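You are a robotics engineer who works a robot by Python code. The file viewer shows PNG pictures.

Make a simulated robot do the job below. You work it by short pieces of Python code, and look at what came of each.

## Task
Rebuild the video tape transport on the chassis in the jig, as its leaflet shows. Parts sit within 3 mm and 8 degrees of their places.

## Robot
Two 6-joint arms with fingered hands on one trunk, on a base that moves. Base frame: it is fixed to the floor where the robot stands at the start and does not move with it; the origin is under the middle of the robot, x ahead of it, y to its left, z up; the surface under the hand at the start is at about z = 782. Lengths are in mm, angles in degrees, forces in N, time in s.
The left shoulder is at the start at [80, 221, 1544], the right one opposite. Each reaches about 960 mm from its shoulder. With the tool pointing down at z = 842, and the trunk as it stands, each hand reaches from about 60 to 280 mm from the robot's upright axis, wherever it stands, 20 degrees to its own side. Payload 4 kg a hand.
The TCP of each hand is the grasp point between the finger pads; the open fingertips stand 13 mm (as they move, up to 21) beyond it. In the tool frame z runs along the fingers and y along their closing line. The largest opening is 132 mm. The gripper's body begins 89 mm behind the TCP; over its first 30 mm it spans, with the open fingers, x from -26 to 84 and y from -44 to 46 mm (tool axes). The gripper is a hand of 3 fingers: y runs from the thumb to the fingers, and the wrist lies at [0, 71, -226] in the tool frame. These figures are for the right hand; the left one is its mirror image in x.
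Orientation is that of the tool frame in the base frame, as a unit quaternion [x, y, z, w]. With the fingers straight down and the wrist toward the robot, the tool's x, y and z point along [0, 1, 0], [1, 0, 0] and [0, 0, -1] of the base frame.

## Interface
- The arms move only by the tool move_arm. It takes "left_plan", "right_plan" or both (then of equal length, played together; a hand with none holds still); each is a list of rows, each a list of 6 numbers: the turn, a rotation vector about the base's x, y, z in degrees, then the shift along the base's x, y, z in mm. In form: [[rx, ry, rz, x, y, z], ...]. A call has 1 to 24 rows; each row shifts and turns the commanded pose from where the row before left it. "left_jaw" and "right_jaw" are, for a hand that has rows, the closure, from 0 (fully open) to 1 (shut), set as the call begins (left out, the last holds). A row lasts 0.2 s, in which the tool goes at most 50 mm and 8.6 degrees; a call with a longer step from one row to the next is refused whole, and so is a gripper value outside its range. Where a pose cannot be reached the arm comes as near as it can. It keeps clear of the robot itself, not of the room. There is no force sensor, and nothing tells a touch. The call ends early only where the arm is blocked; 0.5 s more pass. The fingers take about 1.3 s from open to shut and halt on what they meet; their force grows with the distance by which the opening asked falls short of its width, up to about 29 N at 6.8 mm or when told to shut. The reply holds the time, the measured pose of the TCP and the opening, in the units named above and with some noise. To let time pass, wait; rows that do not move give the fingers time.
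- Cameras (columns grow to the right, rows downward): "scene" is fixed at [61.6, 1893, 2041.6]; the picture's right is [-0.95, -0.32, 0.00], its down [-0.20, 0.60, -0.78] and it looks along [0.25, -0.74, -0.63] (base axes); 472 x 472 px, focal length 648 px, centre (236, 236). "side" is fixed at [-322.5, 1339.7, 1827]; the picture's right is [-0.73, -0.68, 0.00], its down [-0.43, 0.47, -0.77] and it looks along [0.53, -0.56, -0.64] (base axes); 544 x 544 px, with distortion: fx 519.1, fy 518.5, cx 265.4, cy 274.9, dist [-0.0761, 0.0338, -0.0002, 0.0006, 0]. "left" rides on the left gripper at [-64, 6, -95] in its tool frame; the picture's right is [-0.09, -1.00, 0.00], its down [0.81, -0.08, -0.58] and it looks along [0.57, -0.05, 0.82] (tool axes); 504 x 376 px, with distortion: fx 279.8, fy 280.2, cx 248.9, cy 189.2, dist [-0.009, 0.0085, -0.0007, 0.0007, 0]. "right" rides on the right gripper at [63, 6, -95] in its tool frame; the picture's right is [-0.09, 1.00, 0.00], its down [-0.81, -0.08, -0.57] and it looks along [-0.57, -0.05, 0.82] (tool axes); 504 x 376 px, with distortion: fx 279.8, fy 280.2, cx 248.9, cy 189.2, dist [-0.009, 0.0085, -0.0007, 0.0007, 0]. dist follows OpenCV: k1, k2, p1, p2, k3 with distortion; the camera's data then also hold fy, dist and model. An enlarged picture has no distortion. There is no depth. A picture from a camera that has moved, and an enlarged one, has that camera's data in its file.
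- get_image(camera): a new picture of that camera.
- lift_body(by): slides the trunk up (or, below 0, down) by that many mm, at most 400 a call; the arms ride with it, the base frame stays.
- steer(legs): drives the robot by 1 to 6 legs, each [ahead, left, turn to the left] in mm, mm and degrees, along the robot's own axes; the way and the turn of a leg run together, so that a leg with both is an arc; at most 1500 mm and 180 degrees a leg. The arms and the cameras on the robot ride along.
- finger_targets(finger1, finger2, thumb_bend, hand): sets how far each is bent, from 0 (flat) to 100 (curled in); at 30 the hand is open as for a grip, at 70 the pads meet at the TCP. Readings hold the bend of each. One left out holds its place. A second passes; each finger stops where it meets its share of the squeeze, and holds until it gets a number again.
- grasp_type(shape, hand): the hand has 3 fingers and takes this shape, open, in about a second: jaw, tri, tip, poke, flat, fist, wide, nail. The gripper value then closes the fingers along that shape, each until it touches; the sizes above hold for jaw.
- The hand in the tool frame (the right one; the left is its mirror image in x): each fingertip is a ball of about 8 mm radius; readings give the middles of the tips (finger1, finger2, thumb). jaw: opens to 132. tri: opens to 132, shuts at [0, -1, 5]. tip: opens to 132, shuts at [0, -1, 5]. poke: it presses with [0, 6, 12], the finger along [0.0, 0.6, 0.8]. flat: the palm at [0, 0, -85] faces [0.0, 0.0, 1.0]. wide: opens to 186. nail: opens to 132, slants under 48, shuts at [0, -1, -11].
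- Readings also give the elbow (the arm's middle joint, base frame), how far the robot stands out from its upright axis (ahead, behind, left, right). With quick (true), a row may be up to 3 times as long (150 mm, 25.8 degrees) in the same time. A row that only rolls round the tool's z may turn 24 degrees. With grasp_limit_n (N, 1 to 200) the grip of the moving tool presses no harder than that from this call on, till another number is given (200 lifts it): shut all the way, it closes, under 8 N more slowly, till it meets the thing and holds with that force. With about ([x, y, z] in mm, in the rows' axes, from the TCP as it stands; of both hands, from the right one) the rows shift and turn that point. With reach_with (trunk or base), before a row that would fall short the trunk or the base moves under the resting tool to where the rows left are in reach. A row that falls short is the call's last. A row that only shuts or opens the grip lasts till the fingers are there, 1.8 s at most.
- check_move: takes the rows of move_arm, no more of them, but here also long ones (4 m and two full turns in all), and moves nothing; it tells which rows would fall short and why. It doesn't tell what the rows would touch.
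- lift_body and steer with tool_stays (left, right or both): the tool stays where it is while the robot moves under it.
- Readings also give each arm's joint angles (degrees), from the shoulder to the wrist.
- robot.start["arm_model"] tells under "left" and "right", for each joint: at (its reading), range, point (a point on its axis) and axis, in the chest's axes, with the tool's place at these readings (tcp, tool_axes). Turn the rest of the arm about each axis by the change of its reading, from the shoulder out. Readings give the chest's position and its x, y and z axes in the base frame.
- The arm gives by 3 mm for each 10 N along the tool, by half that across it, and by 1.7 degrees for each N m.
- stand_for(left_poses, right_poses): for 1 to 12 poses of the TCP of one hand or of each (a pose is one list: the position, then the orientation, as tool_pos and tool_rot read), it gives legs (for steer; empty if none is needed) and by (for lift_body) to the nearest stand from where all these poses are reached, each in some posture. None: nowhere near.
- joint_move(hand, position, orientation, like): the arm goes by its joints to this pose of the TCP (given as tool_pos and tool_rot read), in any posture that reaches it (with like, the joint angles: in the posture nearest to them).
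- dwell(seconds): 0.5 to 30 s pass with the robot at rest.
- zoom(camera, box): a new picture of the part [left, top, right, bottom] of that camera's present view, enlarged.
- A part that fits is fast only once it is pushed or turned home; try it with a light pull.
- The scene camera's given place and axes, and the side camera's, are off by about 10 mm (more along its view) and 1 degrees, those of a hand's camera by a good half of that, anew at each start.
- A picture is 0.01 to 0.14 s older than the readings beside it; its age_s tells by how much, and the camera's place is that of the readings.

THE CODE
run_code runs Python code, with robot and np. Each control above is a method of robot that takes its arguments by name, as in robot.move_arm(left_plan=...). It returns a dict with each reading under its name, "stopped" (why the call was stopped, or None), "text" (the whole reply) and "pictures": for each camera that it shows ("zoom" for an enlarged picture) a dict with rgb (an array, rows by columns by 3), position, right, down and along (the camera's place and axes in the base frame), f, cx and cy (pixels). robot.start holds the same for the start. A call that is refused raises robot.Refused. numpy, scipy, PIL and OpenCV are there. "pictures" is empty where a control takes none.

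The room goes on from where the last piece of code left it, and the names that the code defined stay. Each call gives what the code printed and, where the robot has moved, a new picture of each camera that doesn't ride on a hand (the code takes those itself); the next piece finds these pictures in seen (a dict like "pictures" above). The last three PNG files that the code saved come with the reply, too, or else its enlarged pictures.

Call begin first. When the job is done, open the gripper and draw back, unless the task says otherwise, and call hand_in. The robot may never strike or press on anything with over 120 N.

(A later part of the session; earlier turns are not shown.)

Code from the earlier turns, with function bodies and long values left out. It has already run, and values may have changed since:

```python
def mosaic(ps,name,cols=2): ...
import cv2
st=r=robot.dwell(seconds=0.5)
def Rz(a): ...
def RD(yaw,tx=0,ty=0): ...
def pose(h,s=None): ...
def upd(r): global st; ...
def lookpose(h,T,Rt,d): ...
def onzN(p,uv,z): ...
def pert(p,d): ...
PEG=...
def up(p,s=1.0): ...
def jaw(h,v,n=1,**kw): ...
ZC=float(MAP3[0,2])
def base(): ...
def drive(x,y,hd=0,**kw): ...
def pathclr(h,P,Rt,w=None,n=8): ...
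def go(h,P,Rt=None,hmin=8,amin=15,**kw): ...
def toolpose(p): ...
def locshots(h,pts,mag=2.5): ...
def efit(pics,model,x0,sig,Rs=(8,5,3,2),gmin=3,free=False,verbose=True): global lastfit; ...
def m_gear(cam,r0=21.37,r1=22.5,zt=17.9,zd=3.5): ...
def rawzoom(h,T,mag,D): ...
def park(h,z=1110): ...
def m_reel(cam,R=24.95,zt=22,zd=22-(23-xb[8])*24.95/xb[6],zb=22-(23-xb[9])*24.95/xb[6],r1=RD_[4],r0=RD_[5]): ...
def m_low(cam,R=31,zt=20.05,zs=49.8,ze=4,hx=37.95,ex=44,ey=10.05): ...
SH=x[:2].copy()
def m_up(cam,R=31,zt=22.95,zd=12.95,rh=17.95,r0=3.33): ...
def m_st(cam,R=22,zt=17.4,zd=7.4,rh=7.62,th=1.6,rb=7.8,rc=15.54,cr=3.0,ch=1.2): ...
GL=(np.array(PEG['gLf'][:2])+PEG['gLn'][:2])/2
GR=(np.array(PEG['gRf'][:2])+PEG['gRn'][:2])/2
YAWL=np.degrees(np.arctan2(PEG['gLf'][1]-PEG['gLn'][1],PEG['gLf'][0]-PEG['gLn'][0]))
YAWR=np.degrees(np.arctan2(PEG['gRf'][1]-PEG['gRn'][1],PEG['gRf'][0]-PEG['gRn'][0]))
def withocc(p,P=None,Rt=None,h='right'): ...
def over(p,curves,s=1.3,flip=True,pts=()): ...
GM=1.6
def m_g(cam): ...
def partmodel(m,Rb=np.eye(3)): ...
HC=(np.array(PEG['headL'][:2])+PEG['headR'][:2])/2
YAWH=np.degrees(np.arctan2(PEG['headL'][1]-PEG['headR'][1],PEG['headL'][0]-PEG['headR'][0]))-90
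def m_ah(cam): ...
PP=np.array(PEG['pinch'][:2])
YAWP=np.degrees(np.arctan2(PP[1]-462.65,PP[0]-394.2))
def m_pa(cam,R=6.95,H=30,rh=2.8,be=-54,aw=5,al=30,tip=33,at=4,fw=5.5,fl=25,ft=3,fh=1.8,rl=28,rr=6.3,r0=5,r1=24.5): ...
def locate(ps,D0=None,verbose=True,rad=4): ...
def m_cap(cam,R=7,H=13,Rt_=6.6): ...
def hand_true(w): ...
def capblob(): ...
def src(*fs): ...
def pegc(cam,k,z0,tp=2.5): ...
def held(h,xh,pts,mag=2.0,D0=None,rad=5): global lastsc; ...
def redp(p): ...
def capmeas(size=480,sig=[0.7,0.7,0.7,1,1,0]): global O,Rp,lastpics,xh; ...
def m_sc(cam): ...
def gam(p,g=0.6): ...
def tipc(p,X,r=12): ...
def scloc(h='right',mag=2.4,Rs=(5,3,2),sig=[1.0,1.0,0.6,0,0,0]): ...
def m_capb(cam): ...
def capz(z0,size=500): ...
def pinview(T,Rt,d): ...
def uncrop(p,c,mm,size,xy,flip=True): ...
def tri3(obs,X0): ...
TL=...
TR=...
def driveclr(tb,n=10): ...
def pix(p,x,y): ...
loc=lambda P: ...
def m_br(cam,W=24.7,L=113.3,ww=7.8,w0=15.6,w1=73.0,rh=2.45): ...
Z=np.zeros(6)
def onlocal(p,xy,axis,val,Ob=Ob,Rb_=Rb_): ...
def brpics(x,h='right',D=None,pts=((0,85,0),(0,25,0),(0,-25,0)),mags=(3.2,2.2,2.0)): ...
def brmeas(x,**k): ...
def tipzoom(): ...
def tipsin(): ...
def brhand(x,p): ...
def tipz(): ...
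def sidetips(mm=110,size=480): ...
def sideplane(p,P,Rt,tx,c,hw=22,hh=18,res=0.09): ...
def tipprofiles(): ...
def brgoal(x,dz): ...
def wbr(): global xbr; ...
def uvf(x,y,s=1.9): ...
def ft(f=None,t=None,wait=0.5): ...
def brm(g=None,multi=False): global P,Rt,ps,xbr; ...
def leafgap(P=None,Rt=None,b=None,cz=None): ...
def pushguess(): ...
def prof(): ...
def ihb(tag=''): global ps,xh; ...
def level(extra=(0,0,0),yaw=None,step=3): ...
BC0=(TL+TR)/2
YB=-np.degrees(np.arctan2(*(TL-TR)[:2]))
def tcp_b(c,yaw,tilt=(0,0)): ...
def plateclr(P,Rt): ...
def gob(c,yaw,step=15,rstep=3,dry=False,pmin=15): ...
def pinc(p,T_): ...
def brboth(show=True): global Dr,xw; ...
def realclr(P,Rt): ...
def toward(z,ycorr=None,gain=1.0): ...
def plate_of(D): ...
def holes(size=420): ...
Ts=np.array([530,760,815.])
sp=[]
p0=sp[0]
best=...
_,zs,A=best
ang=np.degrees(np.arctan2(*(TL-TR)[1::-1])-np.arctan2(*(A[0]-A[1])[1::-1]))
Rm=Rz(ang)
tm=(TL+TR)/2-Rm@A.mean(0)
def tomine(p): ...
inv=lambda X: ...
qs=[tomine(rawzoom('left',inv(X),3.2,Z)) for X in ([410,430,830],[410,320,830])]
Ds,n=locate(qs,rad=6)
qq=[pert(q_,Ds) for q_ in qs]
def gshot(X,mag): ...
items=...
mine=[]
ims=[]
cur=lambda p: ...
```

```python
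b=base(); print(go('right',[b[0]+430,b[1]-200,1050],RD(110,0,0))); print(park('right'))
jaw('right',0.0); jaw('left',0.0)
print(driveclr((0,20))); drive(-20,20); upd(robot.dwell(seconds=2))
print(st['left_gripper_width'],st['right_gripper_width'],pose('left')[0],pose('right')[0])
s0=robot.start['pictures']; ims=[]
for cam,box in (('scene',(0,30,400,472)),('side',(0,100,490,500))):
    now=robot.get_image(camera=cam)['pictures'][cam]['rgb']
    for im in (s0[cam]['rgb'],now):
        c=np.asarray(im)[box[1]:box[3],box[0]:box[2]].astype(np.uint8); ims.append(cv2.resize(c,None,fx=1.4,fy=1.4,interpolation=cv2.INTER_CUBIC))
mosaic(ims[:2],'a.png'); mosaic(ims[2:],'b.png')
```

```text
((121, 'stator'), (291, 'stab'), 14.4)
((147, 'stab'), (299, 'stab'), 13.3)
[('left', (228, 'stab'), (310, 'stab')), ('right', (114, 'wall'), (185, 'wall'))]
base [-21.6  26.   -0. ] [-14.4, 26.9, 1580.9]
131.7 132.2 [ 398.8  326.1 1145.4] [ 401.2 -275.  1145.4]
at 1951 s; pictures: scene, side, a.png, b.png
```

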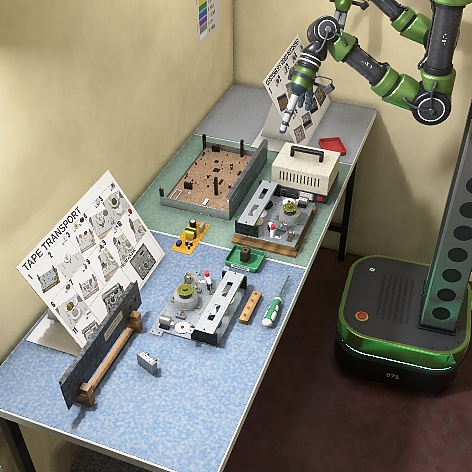

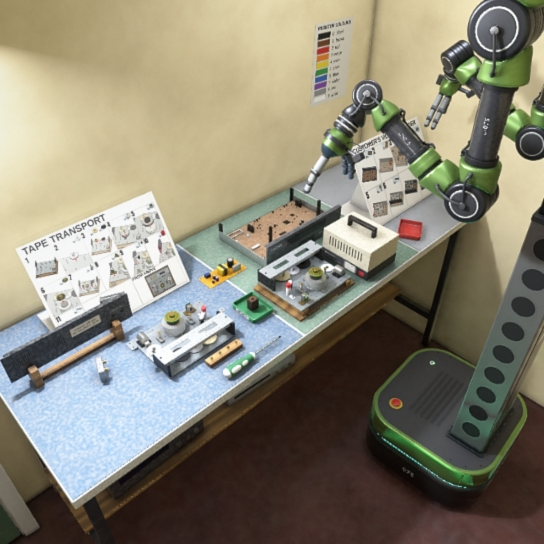

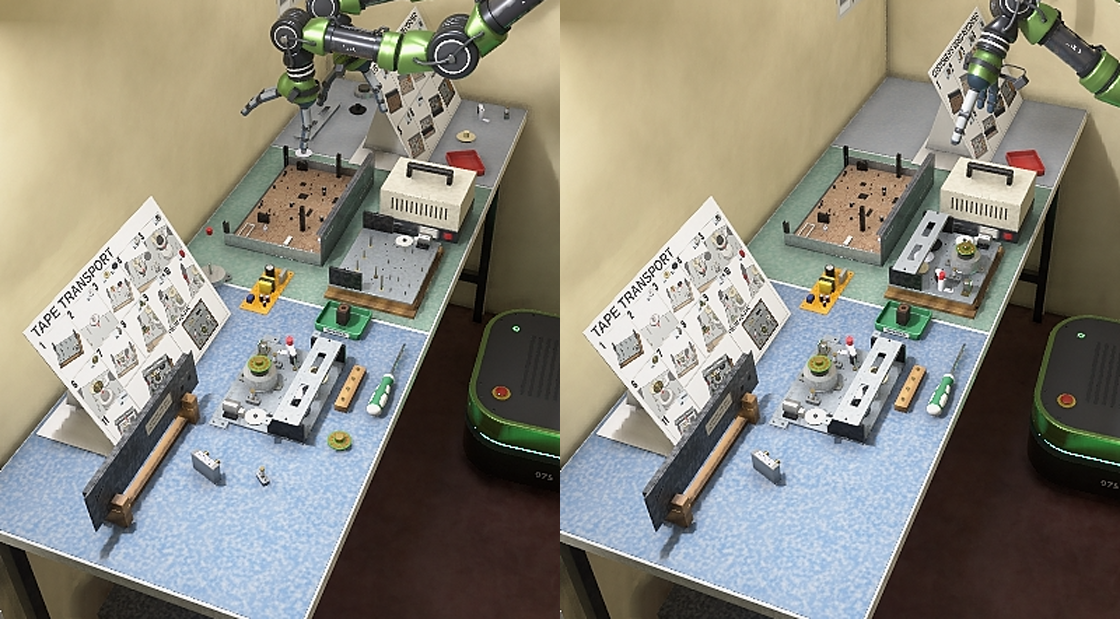

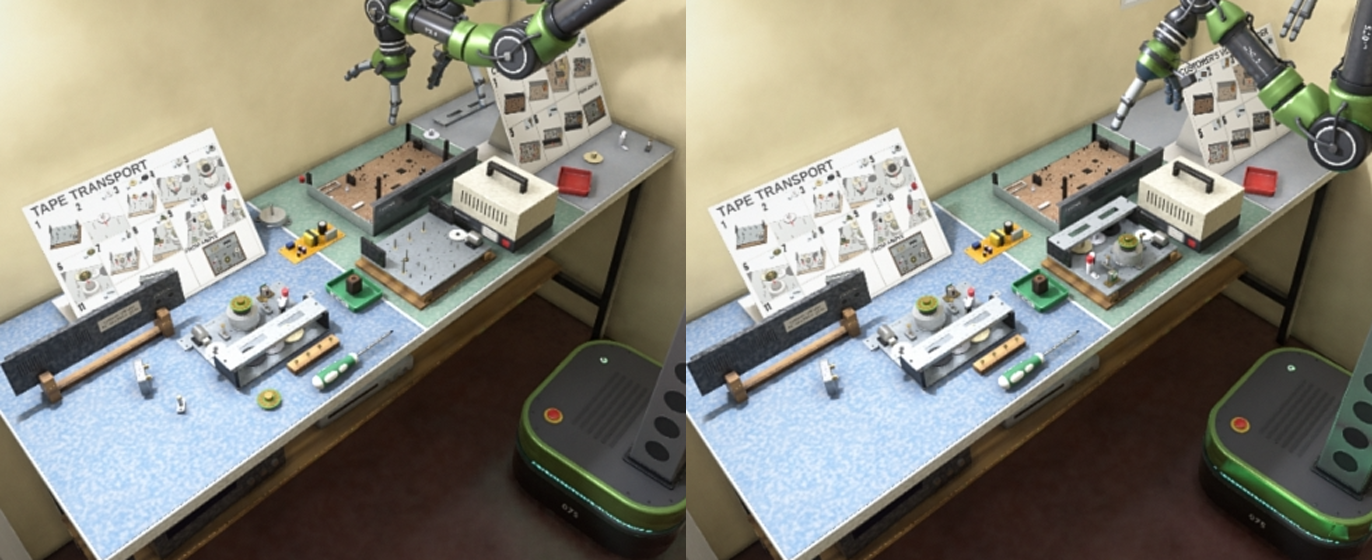

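Request:
hand_in()

```text
Handed in.
```

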